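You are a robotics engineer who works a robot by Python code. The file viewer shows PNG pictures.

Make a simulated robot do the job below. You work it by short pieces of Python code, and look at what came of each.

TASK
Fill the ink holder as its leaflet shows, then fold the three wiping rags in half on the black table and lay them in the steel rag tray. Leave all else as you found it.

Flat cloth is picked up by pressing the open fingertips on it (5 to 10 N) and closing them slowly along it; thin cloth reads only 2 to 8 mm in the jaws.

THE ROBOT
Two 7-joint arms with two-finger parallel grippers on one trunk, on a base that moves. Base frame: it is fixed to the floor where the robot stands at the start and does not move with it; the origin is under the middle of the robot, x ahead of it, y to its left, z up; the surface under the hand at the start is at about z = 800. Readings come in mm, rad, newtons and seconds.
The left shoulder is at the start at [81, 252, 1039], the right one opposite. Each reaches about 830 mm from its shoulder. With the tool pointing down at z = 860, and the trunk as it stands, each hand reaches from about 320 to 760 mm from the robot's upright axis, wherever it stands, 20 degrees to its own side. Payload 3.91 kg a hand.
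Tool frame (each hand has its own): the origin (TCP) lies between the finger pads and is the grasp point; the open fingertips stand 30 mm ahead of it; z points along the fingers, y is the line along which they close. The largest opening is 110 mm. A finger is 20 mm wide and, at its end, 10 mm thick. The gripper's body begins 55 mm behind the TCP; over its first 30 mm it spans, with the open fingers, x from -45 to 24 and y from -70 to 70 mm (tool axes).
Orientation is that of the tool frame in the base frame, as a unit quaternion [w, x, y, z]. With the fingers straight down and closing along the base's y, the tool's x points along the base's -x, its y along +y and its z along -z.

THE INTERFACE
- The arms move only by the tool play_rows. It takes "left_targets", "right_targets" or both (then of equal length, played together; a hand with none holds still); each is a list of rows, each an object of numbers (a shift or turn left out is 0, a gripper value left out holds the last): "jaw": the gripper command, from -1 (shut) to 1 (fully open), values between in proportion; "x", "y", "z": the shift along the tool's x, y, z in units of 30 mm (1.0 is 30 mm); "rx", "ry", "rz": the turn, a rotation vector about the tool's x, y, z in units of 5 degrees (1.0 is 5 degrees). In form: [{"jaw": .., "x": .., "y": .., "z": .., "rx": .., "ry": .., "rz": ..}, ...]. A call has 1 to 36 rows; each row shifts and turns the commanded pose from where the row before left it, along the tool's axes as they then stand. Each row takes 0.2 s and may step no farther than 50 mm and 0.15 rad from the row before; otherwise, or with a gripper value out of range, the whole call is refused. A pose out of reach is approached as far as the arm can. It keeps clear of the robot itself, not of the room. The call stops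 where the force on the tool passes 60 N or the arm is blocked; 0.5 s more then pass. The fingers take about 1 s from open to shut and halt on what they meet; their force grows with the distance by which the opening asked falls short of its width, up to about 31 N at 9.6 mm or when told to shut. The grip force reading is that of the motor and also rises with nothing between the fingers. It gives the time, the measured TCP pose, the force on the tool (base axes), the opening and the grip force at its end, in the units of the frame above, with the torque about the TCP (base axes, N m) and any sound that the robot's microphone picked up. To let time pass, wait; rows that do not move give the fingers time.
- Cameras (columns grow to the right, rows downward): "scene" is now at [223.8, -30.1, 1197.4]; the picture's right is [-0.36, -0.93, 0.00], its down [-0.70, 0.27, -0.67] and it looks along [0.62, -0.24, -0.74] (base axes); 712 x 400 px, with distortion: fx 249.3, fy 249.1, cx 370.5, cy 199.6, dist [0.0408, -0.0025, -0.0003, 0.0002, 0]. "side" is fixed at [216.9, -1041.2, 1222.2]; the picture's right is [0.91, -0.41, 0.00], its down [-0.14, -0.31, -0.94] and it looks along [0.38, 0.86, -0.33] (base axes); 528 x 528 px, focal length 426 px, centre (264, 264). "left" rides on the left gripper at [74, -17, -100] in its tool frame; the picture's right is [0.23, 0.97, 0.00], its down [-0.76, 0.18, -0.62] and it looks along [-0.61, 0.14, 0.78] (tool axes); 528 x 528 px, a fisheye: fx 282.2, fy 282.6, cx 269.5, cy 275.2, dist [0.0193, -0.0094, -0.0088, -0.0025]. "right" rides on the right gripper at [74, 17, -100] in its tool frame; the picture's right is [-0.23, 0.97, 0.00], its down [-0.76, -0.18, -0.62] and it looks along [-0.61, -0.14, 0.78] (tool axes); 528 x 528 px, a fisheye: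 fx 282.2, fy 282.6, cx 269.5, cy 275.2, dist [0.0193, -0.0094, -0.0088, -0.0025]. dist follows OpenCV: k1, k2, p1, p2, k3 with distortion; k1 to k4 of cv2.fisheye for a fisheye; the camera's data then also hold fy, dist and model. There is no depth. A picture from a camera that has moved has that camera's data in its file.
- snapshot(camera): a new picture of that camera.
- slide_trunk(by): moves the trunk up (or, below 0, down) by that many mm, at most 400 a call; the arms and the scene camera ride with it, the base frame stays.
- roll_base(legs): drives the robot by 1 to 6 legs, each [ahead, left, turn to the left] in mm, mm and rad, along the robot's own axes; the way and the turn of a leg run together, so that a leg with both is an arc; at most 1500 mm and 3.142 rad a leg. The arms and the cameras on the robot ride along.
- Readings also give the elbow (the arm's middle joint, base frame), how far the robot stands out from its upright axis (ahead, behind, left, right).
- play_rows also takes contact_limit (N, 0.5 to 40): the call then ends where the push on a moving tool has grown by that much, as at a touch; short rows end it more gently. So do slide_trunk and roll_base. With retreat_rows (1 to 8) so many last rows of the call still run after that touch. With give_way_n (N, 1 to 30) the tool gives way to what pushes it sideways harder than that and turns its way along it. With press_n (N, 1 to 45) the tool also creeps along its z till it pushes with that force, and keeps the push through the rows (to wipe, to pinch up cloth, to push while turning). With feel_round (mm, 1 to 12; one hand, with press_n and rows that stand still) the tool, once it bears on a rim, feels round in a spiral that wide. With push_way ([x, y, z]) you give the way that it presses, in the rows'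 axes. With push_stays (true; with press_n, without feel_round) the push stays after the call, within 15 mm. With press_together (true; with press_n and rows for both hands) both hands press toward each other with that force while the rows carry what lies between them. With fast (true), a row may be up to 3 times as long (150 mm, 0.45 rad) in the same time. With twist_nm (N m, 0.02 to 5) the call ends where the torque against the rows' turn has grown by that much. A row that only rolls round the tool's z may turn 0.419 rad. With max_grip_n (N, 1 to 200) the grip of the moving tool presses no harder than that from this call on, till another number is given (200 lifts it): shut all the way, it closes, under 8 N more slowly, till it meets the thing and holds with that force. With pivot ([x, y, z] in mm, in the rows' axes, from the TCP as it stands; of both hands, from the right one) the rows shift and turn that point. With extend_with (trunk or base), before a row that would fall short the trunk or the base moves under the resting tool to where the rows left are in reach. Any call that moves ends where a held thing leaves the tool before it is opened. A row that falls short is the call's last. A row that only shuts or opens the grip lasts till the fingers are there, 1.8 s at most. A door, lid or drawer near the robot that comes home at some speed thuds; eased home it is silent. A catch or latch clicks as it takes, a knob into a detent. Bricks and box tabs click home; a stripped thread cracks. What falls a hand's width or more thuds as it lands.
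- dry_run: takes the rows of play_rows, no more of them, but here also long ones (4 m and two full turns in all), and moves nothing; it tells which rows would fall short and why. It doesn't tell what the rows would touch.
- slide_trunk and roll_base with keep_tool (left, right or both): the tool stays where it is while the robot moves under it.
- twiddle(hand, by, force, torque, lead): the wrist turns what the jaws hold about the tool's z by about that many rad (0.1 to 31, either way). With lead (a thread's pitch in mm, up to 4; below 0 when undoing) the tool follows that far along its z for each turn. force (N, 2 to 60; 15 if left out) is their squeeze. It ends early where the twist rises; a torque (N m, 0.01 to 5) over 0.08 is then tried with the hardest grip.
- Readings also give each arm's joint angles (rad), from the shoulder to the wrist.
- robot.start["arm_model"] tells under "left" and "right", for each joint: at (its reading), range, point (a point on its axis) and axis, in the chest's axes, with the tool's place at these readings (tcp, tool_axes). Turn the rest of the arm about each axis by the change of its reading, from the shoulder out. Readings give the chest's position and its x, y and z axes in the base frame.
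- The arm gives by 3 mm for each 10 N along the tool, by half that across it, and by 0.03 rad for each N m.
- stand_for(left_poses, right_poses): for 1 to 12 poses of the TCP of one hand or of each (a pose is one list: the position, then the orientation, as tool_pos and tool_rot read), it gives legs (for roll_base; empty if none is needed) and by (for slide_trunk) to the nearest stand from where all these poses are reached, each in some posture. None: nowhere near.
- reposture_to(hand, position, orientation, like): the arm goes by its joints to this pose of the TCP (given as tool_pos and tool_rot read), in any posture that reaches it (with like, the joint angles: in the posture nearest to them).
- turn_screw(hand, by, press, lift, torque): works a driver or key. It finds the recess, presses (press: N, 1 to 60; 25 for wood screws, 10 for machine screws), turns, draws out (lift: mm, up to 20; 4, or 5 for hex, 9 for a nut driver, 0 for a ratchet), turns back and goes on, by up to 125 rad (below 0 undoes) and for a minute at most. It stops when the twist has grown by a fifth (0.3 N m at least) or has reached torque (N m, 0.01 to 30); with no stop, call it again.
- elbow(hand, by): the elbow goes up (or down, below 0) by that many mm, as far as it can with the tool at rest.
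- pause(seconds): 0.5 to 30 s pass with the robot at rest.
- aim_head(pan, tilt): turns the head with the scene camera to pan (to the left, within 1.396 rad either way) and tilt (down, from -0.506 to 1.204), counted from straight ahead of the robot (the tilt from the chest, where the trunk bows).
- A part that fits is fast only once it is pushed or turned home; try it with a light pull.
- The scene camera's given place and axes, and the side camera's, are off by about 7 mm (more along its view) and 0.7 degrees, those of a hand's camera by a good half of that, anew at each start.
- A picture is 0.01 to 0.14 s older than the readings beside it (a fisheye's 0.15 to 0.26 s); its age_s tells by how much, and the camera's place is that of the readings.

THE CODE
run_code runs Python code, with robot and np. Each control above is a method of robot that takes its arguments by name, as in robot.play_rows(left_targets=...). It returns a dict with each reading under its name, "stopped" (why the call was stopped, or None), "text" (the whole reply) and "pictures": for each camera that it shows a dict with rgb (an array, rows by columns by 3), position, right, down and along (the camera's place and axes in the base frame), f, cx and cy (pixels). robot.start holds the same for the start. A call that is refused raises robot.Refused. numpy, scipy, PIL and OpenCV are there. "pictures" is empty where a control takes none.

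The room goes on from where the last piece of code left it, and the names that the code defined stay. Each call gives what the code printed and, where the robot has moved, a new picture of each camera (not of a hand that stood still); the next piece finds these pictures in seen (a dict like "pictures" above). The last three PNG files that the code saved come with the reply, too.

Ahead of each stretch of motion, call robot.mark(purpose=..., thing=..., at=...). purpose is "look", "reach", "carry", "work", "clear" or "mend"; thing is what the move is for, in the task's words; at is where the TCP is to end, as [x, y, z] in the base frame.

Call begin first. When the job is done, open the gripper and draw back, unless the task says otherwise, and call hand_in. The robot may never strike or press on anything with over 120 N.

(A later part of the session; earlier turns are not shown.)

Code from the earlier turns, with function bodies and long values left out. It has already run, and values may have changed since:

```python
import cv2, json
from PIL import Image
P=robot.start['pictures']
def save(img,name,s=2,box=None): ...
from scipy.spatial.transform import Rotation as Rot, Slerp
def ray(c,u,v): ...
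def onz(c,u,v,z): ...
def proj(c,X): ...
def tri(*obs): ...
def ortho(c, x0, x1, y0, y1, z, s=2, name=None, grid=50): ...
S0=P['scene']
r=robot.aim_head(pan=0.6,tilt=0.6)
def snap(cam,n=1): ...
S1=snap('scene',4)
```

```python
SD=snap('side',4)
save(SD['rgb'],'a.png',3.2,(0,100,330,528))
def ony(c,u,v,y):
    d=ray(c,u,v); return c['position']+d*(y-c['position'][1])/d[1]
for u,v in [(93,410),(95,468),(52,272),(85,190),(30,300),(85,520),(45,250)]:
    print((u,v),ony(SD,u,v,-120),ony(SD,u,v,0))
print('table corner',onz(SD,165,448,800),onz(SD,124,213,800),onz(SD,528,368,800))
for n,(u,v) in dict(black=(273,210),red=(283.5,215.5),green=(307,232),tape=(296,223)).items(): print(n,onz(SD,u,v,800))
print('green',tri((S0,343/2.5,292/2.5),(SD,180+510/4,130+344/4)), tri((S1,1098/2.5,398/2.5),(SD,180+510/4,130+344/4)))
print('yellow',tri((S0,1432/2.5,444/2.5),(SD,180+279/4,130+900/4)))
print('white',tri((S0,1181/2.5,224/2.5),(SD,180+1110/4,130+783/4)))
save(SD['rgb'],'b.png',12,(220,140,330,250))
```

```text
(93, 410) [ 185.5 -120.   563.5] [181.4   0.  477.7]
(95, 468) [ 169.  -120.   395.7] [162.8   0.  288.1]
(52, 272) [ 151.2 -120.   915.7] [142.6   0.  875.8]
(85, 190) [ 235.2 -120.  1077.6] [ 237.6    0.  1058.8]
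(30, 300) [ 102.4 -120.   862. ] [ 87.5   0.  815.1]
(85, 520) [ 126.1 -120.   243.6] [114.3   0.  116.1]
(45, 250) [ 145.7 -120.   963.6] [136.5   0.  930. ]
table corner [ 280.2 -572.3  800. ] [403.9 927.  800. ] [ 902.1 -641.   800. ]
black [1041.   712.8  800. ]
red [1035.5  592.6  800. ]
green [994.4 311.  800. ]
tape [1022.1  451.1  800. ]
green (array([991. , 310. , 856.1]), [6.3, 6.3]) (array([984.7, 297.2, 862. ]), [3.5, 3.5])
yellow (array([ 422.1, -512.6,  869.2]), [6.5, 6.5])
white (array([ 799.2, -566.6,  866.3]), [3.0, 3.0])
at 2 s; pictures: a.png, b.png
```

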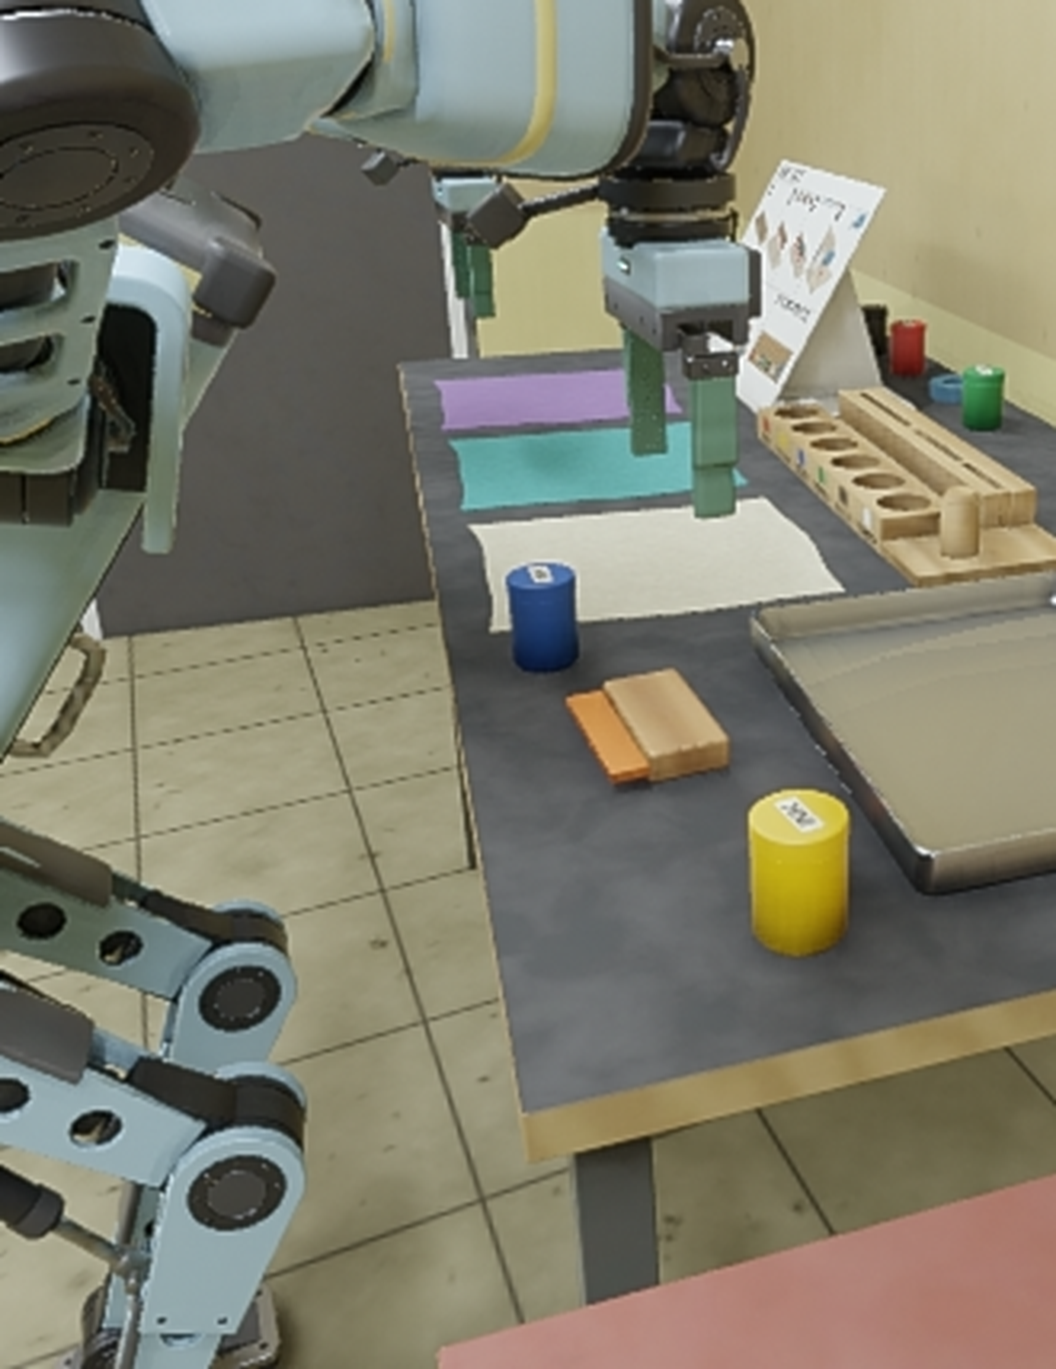

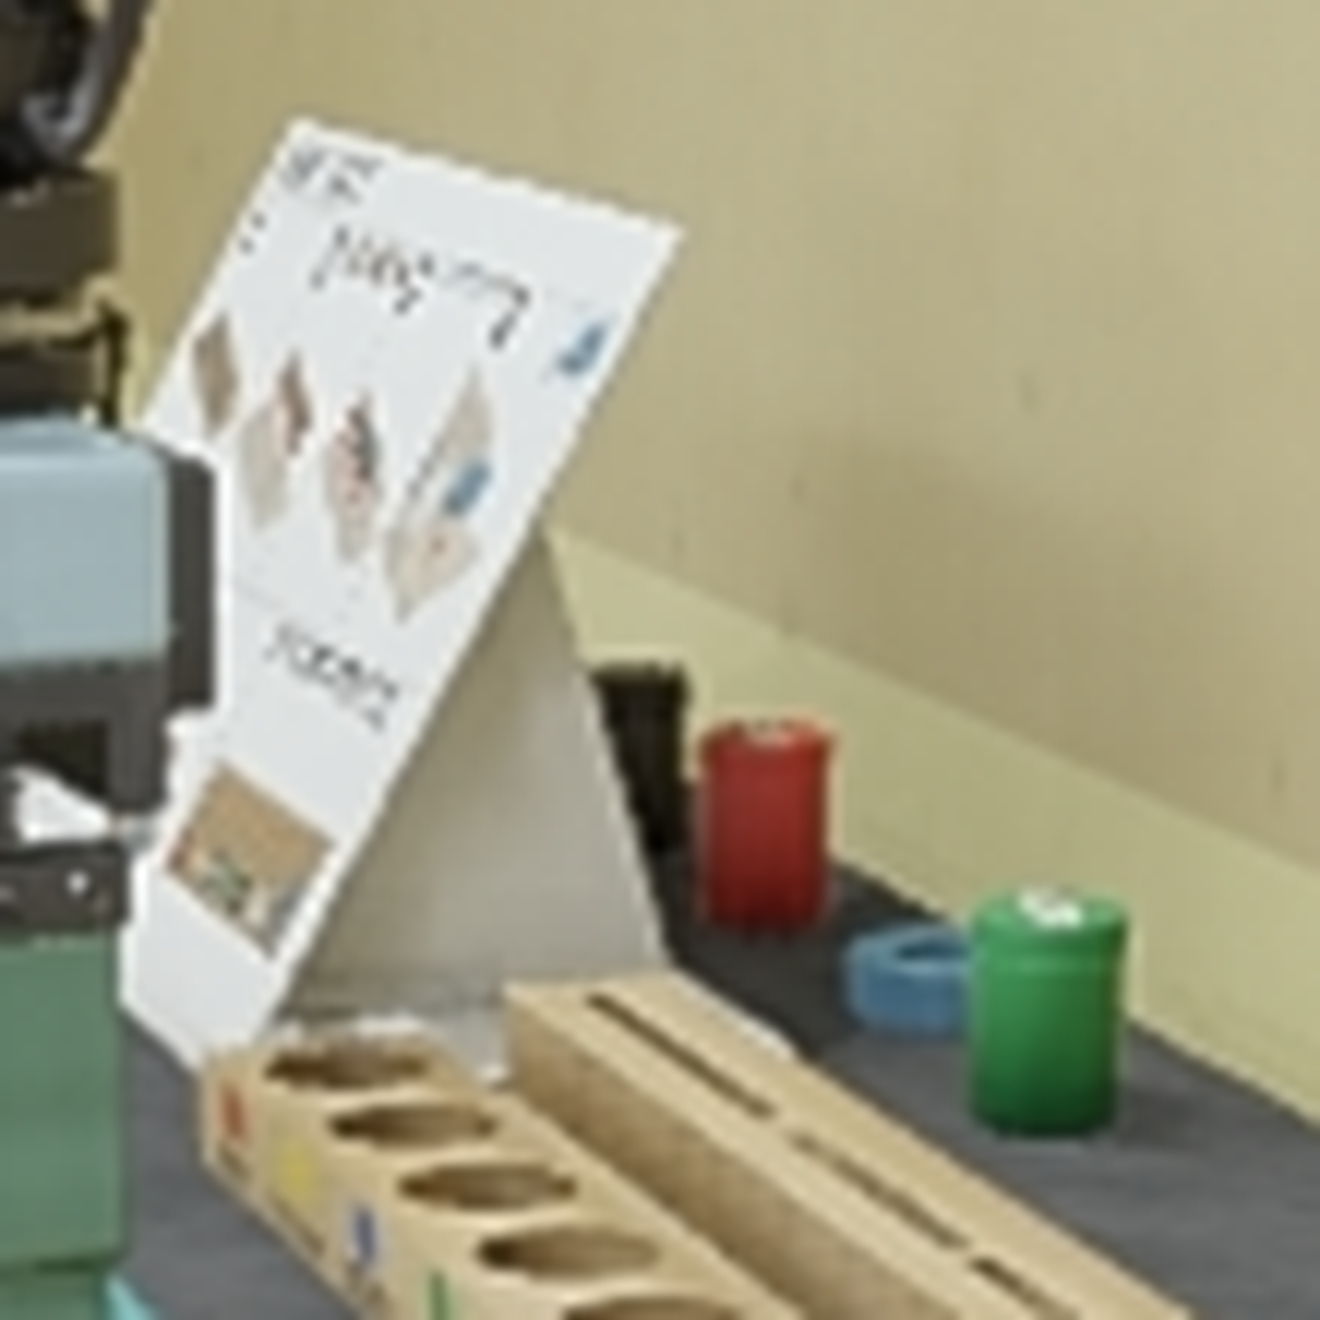

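```python
def q_of(R):
    q=Rot.from_matrix(R).as_quat(); return [float(q[3]),float(q[0]),float(q[1]),float(q[2])]
def R_of(q): return Rot.from_quat([q[1],q[2],q[3],q[0]]).as_matrix()
RD=np.array([[-1,0,0],[0,1,0],[0,0,-1.]])
def Rz(a): return Rot.from_euler('z',a,degrees=True).as_matrix()
def Ry(a): return Rot.from_euler('y',a,degrees=True).as_matrix()
def Rx(a): return Rot.from_euler('x',a,degrees=True).as_matrix()
def down(yaw=0,tilt=0): # tilt>0: fingers point forward (along yaw)
    return Rz(yaw)@Ry(-tilt)@RD
def pose(p,R): return [float(v) for v in p]+q_of(R)
for p,R in [((700,252,860),down()),((760,252,860),down()),((810,252,890),down()),((880,252,830),down()),((1000,300,860),down()),((1035,593,860),down()),((1040,750,860),down()),((1000,300,860),down(0,45))]:
    try:
        r=robot.stand_for(left_poses=[pose(p,R)])
        print(p,{k:v for k,v in r.items() if k not in('pictures',)})
    except Exception as e: print(p,e)
print('door',onz(SD,35,299,0),onz(SD,130,289,0))
print('wall corner rays', ray(SD,218,60), ray(S1,500/2.5,30/2.5))
print(tri((SD,218,60),(S1,500/2.5,30/2.5)))
print('floor-left', onz(S1,30/2.5,765/2.5,0), onz(S1,450/2.5,578/2.5,0))
print('leaflet top R',tri((S1,1012/2.5,240/2.5),(SD,220+683/12,140+230/12)),'top L',tri((S1,772/2.5,203/2.5),(SD,220+297/12,140+120/12)))
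print('leaflet foot',onz(S1,929/2.5,490/2.5,800),onz(S1,1014/2.5,435/2.5,800))
print('table back',onz(S1,1779/2.5,612/2.5,800),onz(S1,1050/2.5,398/2.5,800),onz(S0,1130/2.5,212/2.5,800))
```

```text
(700, 252, 860) {'stopped': None, 'text': 'legs: [[150.0, 0.0, 0.0]]\nby: 0.0', 'legs': [[150.0, 0.0, 0.0]], 'by': 0.0}
(760, 252, 860) {'stopped': None, 'text': 'legs: [[225.0, 0.0, 0.0]]\nby: 0.0', 'legs': [[225.0, 0.0, 0.0]], 'by': 0.0}
(810, 252, 890) {'stopped': None, 'text': 'legs: [[225.0, 0.0, 0.0]]\nby: 0.0', 'legs': [[225.0, 0.0, 0.0]], 'by': 0.0}
(880, 252, 830) {'stopped': None, 'text': 'legs: [[225.0, 0.0, 0.0], [0.0, 0.0, -0.262]]\nby: 0.0', 'legs': [[225.0, 0.0, 0.0], [0.0, 0.0, -0.262]], 'by': 0.0}
(1000, 300, 860) {'stopped': None, 'text': 'legs: [[225.0, 75.0, 0.0], [0.0, 0.0, -0.524]]\nby: 100.0', 'legs': [[225.0, 75.0, 0.0], [0.0, 0.0, -0.524]], 'by': 100.0}
(1035, 593, 860) {'stopped': None, 'text': 'legs: [[750.0, 1050.0, 0.0], [0.0, 0.0, -1.047]]\nby: 0.0', 'legs': [[750.0, 1050.0, 0.0], [0.0, 0.0, -1.047]], 'by': 0.0}
(1040, 750, 860) {'stopped': None, 'text': 'legs: [[750.0, 1050.0, 0.0], [0.0, 0.0, -1.047]]\nby: 0.0', 'legs': [[750.0, 1050.0, 0.0], [0.0, 0.0, -1.047]], 'by': 0.0}
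(1000, 300, 860) {'stopped': None, 'text': 'legs: [[225.0, 0.0, 0.0], [0.0, 0.0, -0.262]]\nby: 0.0', 'legs': [[225.0, 0.0, 0.0], [0.0, 0.0, -0.262]], 'by': 0.0}
door [-140.9 2089.4    0. ] [ 488.8 2005.8    0. ]
wall corner rays [0.3 0.9 0.1] [0.5 0.9 0. ]
(array([ 924.9, 1276.8, 1365.5]), [126.8, 126.8])
floor-left [-139.1 2025.7    0. ] [ 588.2 1959.     0. ]
leaflet top R (array([ 909.9,  404.5, 1059.7]), [3.0, 3.0]) top L (array([ 951.7,  835.3, 1056.1]), [6.8, 6.8])
leaflet foot [746. 408. 800.] [928.  388.2 800. ]
table back [1011.8 -331.9  800. ] [1065.8  398.4  800. ] [ 965.7 -625.5  800. ]
at 2 s; pictures: scene, side
```

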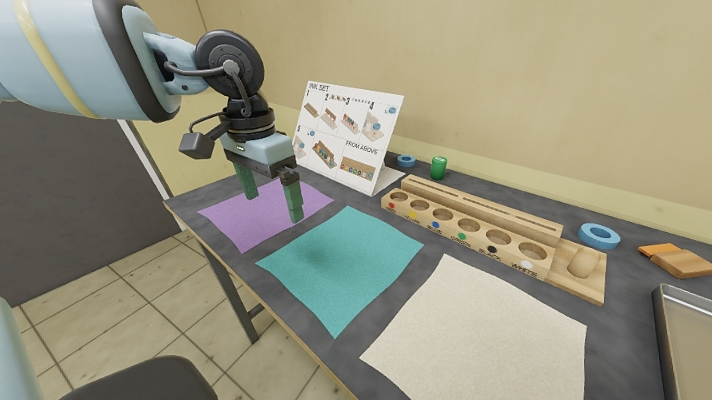

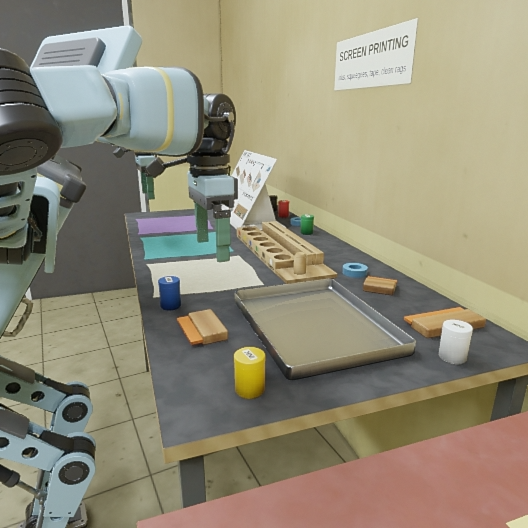

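```python
R0=snap('right',4); L0=snap('left',4)
def crop(c,box,s,name,marks=None,step=10):
    im=Image.fromarray(c['rgb']).crop(box); im=np.array(im.resize((int(im.width*s),int(im.height*s)),Image.BICUBIC))
    for u in range(int(np.ceil(box[0]/step)*step),box[2],step):
        x=int((u-box[0]+.5)*s); cv2.line(im,(x,0),(x,8),(255,0,0),1); cv2.putText(im,str(u),(x-12,20),0,0.4,(255,0,0),1)
    for v in range(int(np.ceil(box[1]/step)*step),box[3],step):
        y=int((v-box[1]+.5)*s); cv2.line(im,(0,y),(8,y),(255,0,0),1); cv2.putText(im,str(v),(10,y+4),0,0.4,(255,0,0),1)
    if marks is not None:
        for u,v in np.atleast_2d(marks):
            if np.isfinite(u) and abs(u)<1e4 and abs(v)<1e4: cv2.circle(im,(int((u-box[0]+.5)*s),int((v-box[1]+.5)*s)),2,(255,0,255),-1)
    if name: Image.fromarray(im).save(name)
    return im
crop(R0,(270,70,500,220),6,'a.png')
crop(SD,(150,270,280,400),10,'b.png')
crop(S0,(380,200,520,310),10,'c.png')
```

```text
at 2 s; pictures: a.png, b.png, c.png
```

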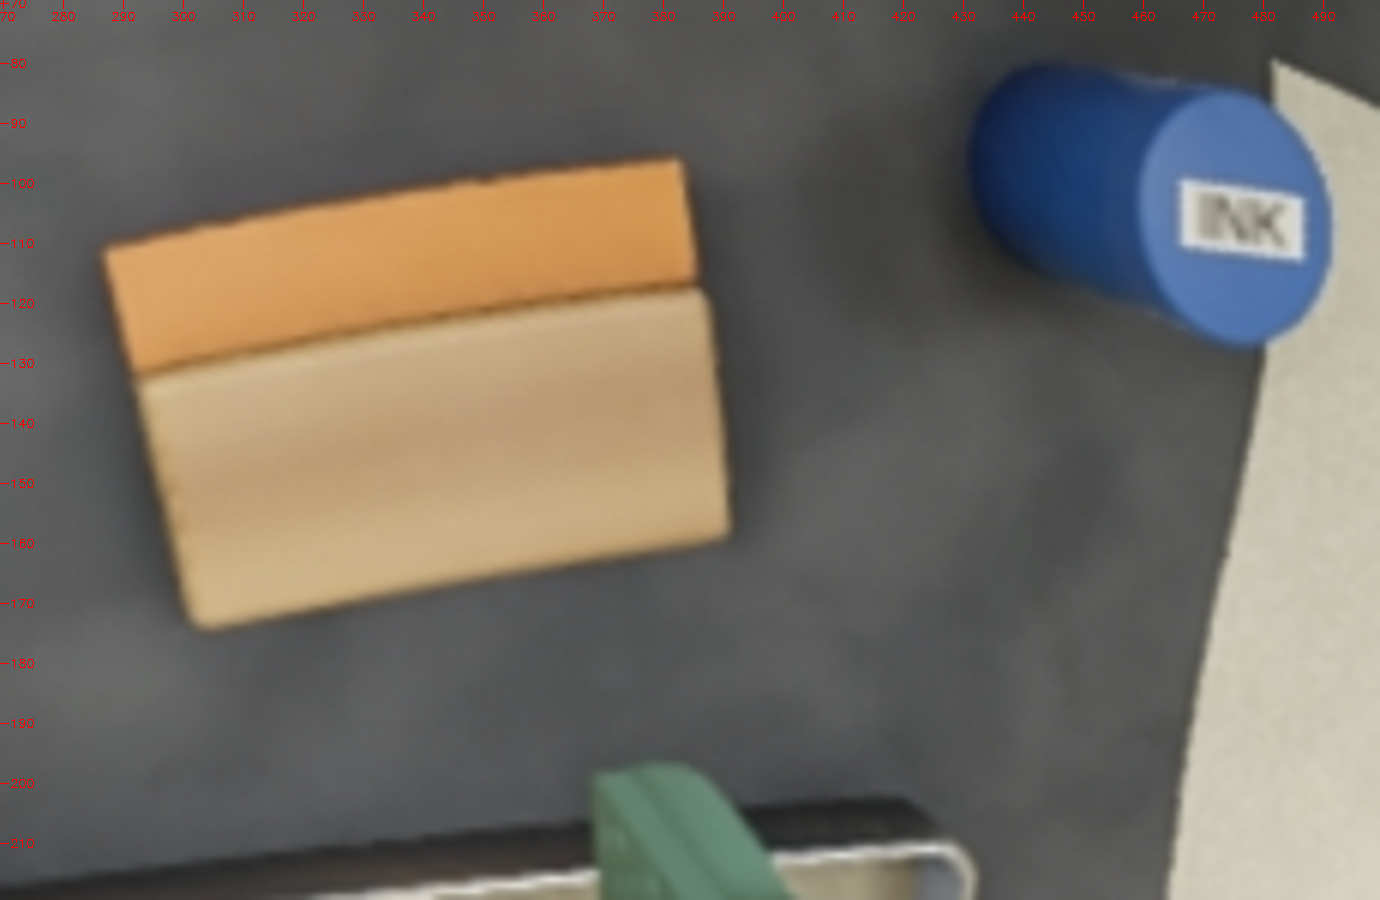

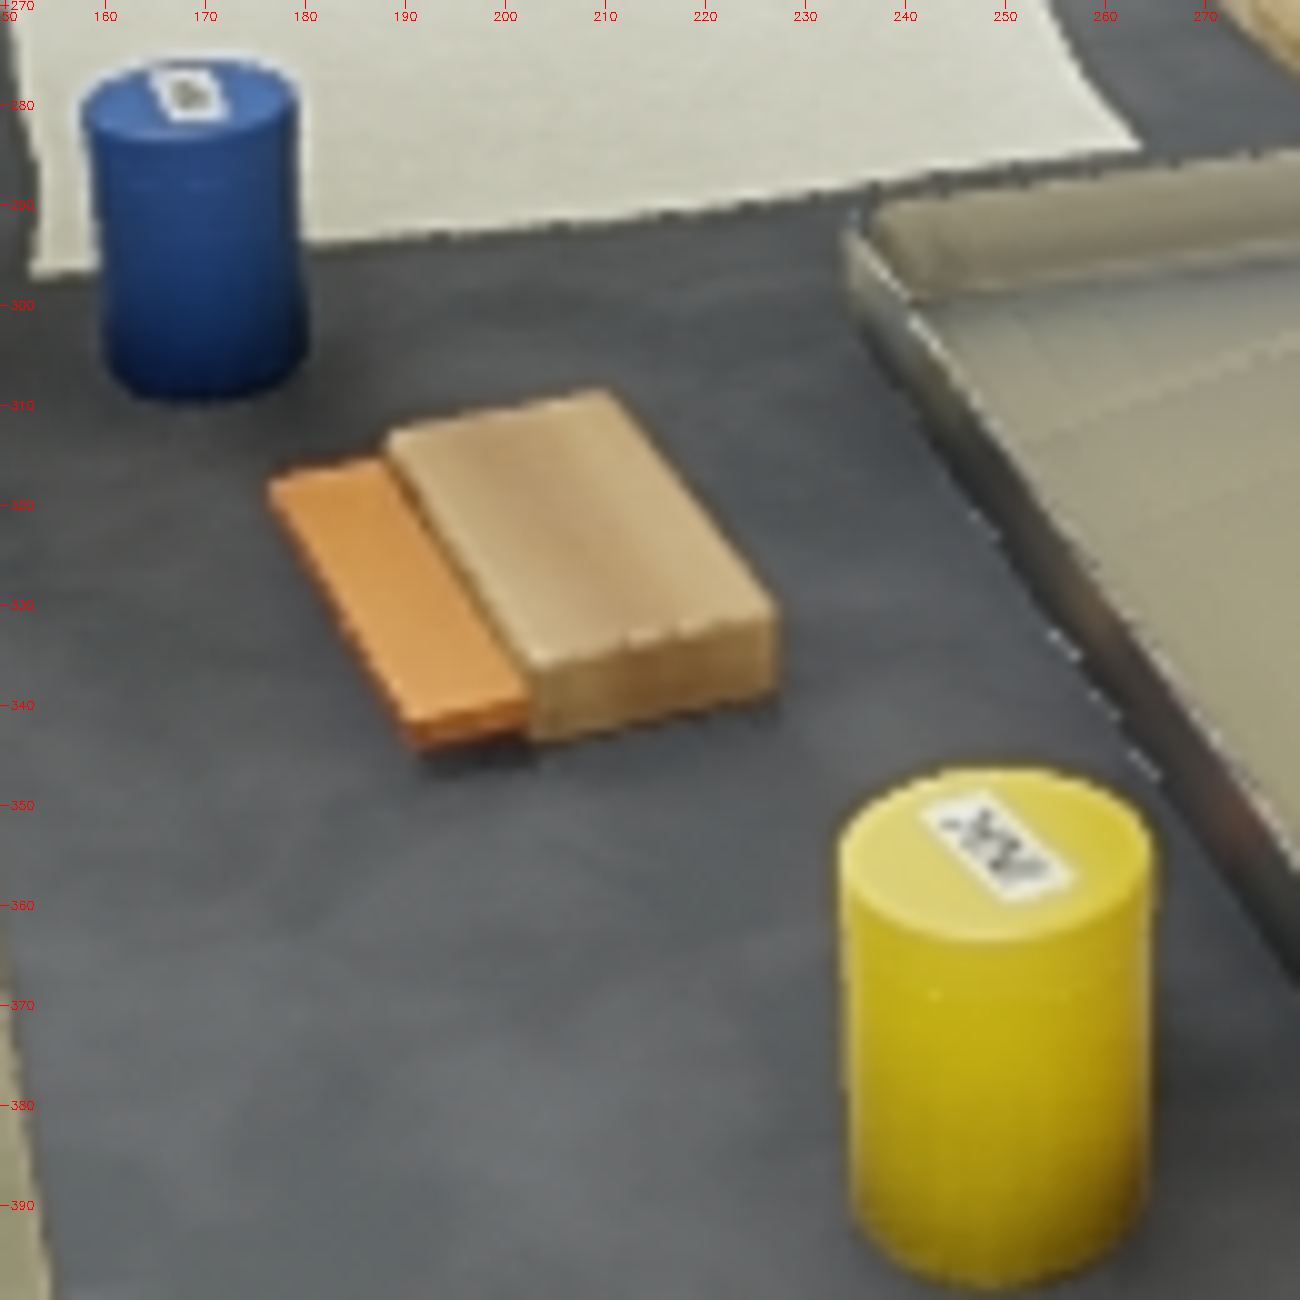

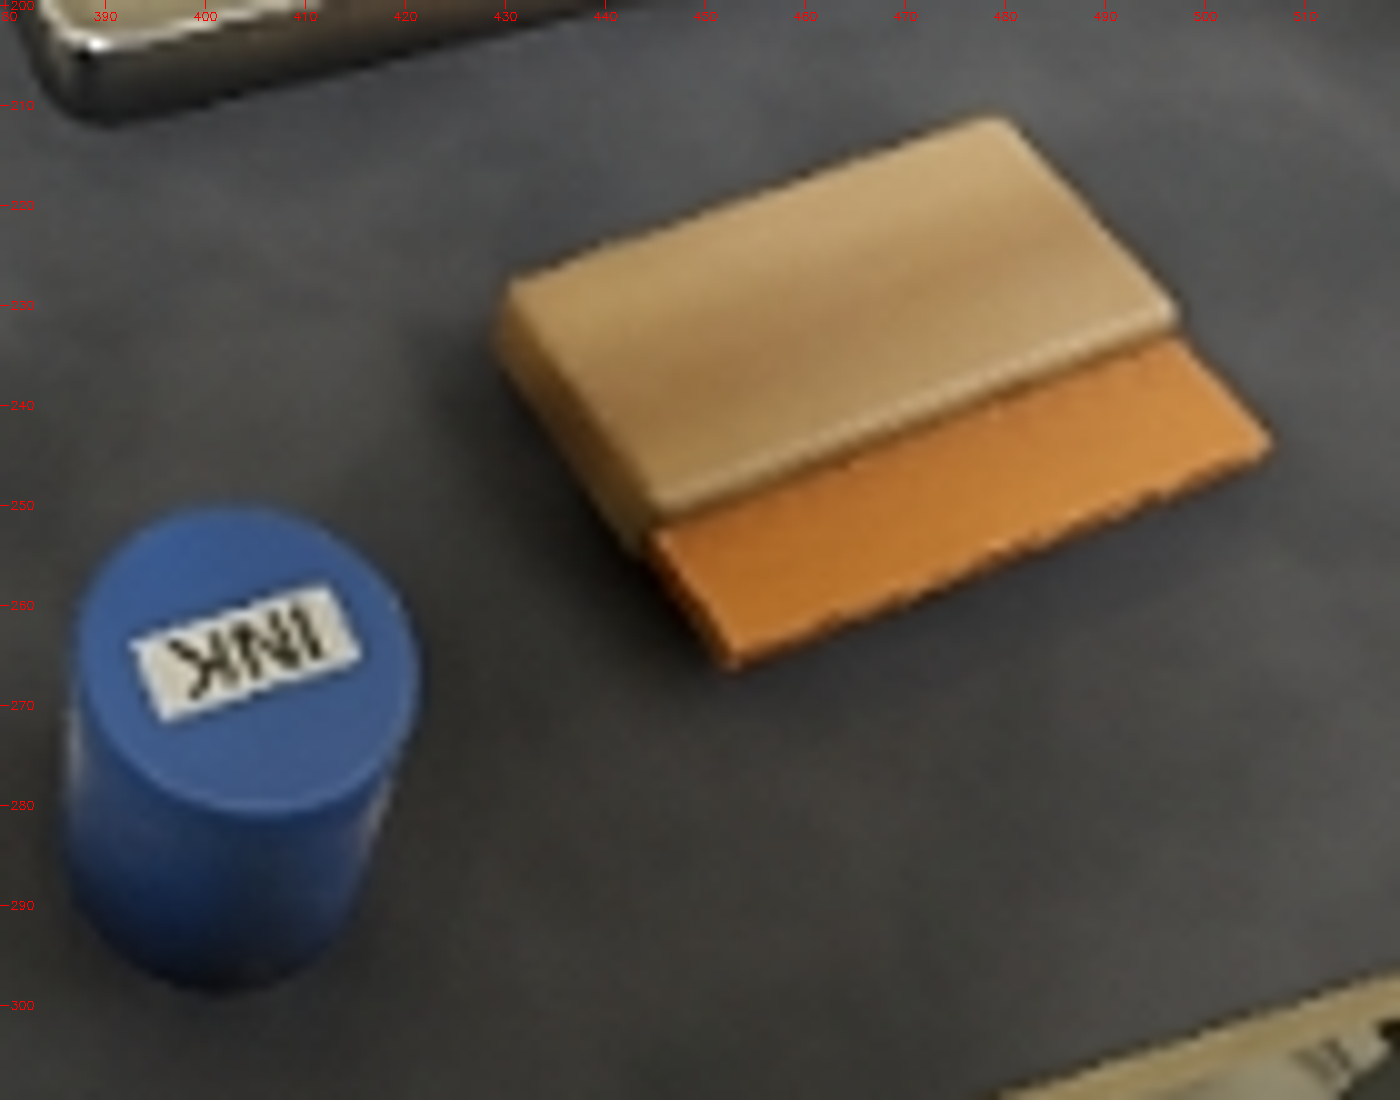

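```python
crop(S0,(70,115,350,225),6,'a.png')
crop(S1,(370,165,620,315),6.5,'b.png')
crop(SD,(225,210,405,305),9,'c.png')
```

```text
at 2 s; pictures: a.png, b.png, c.png
```

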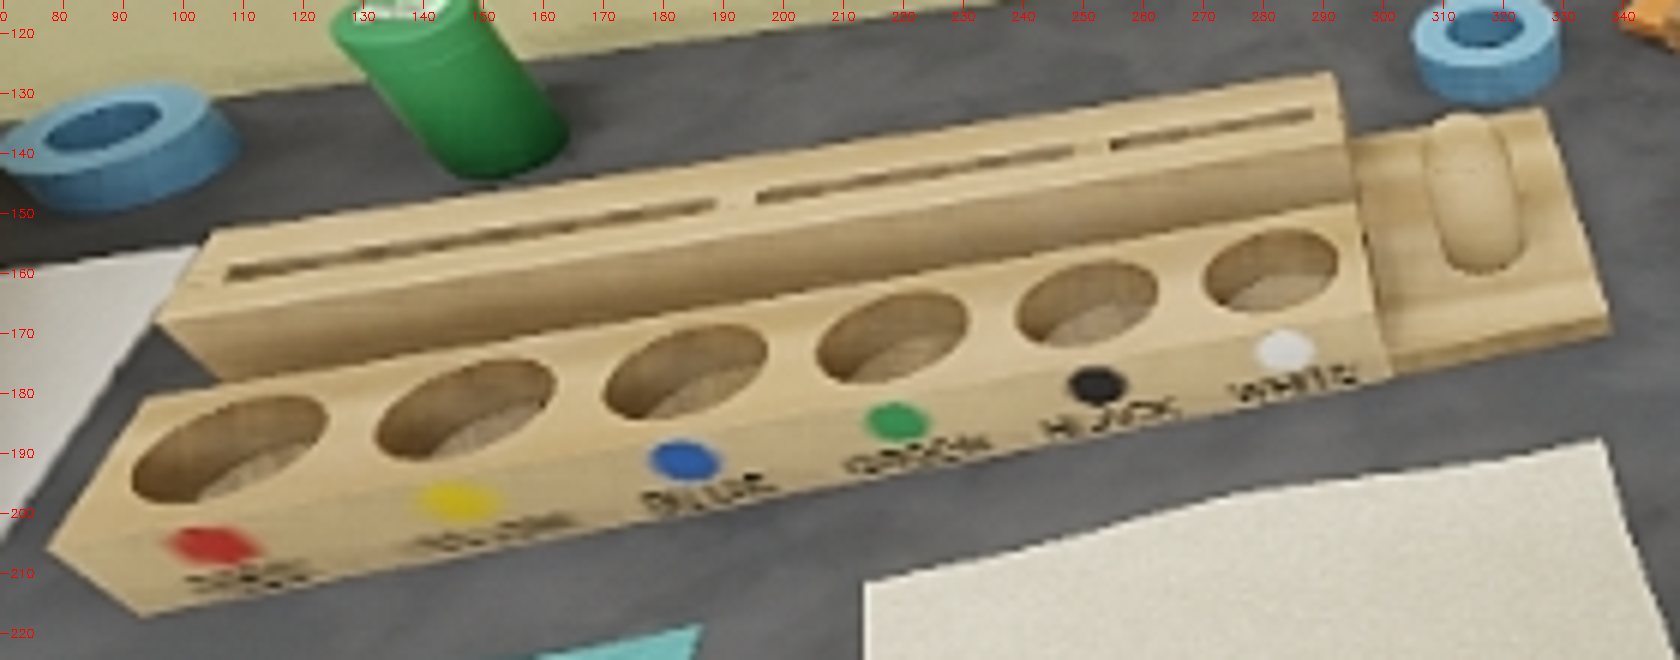

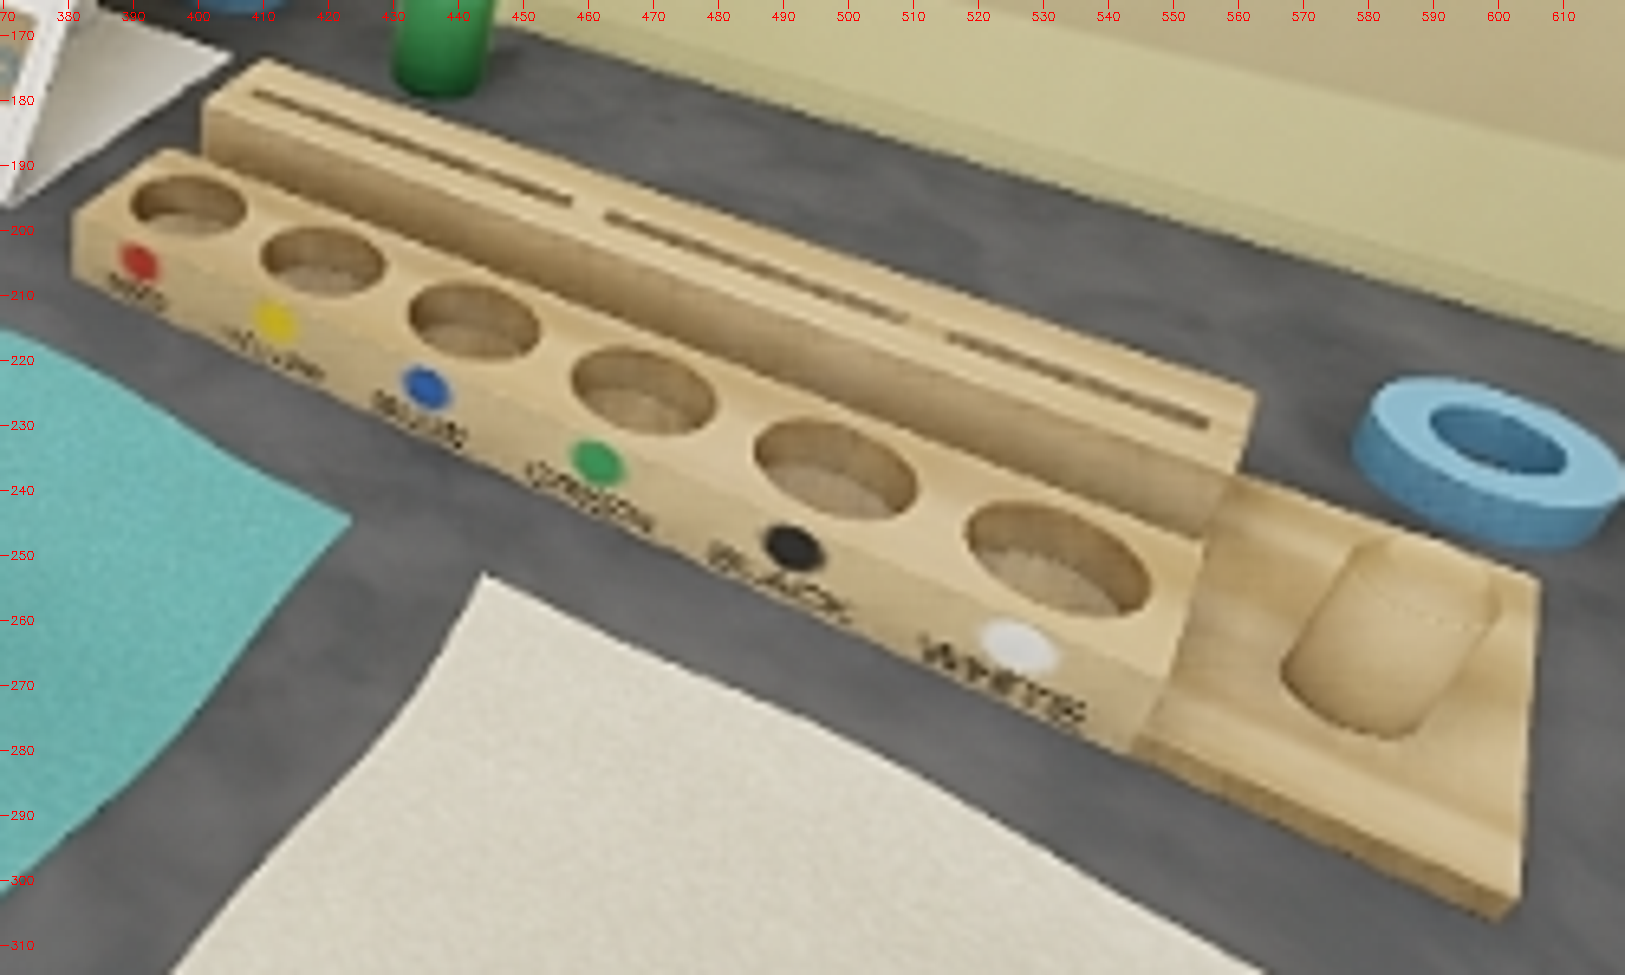

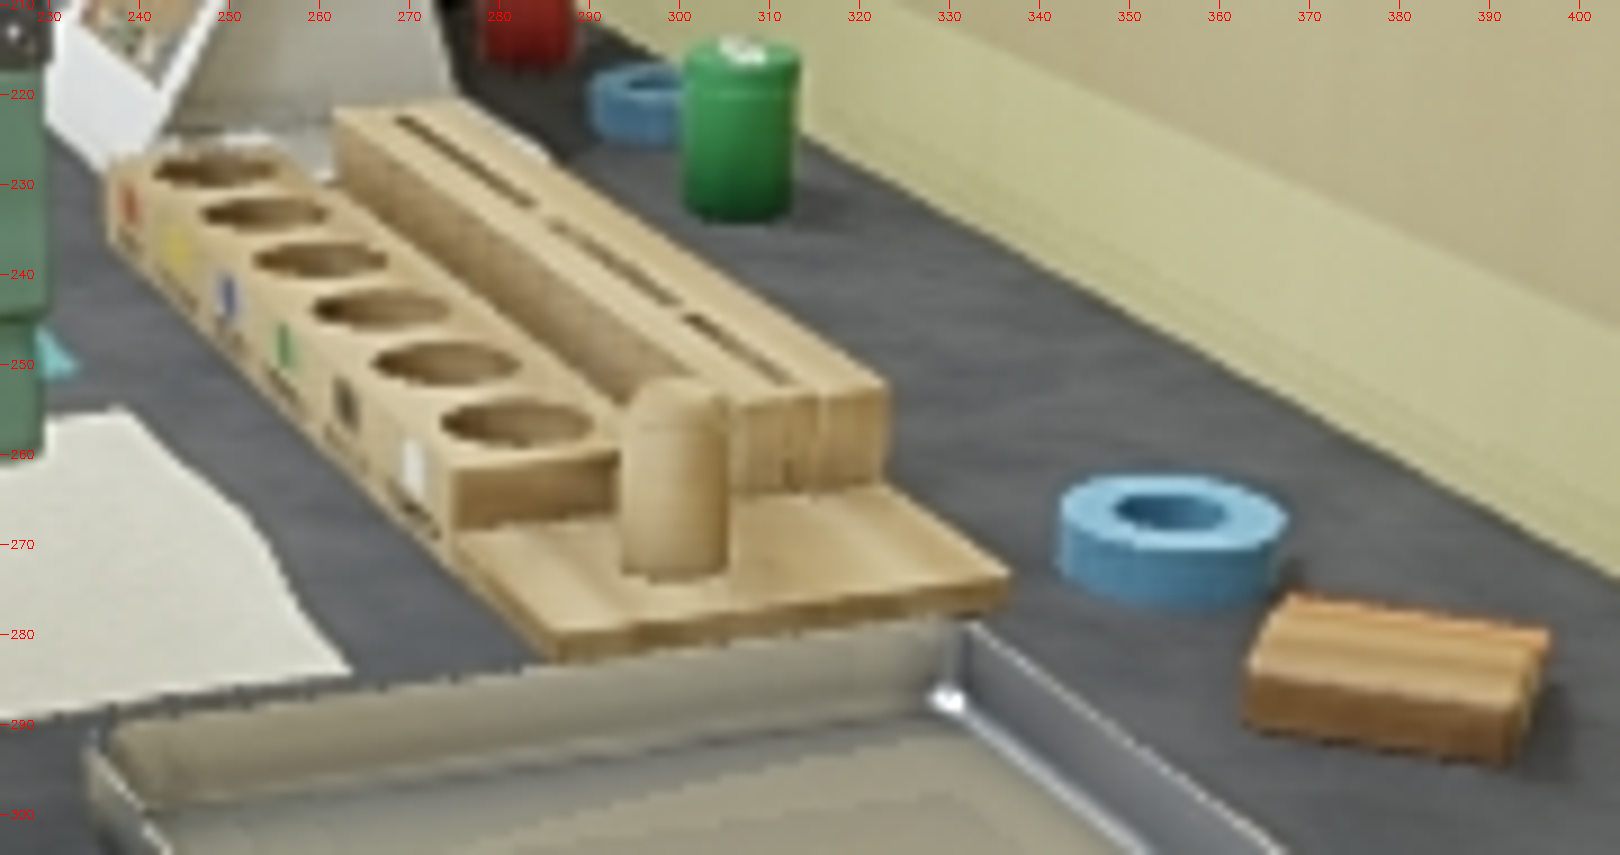

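```python
def tool2base(r,h,pt):
    return np.array(r[h+'_tool_pos'])+np.atleast_2d(pt)@R_of(r[h+'_tool_rot']).T
st=robot.start
tips=np.array([[sx*10,sy*y,30] for sy in(-1,1) for y in (55,65) for sx in(-1,1)],float)
crop(R0,(90,180,480,350),4,'a.png',proj(R0,tool2base(st,'right',tips)))
crop(L0,(60,180,450,350),4,'b.png',proj(L0,tool2base(st,'left',tips)))
crop(S0,(490,0,712,170),6,'c.png',proj(S0,tool2base(st,'right',tips)))
```

```text
at 2 s; pictures: a.png, b.png, c.png
```

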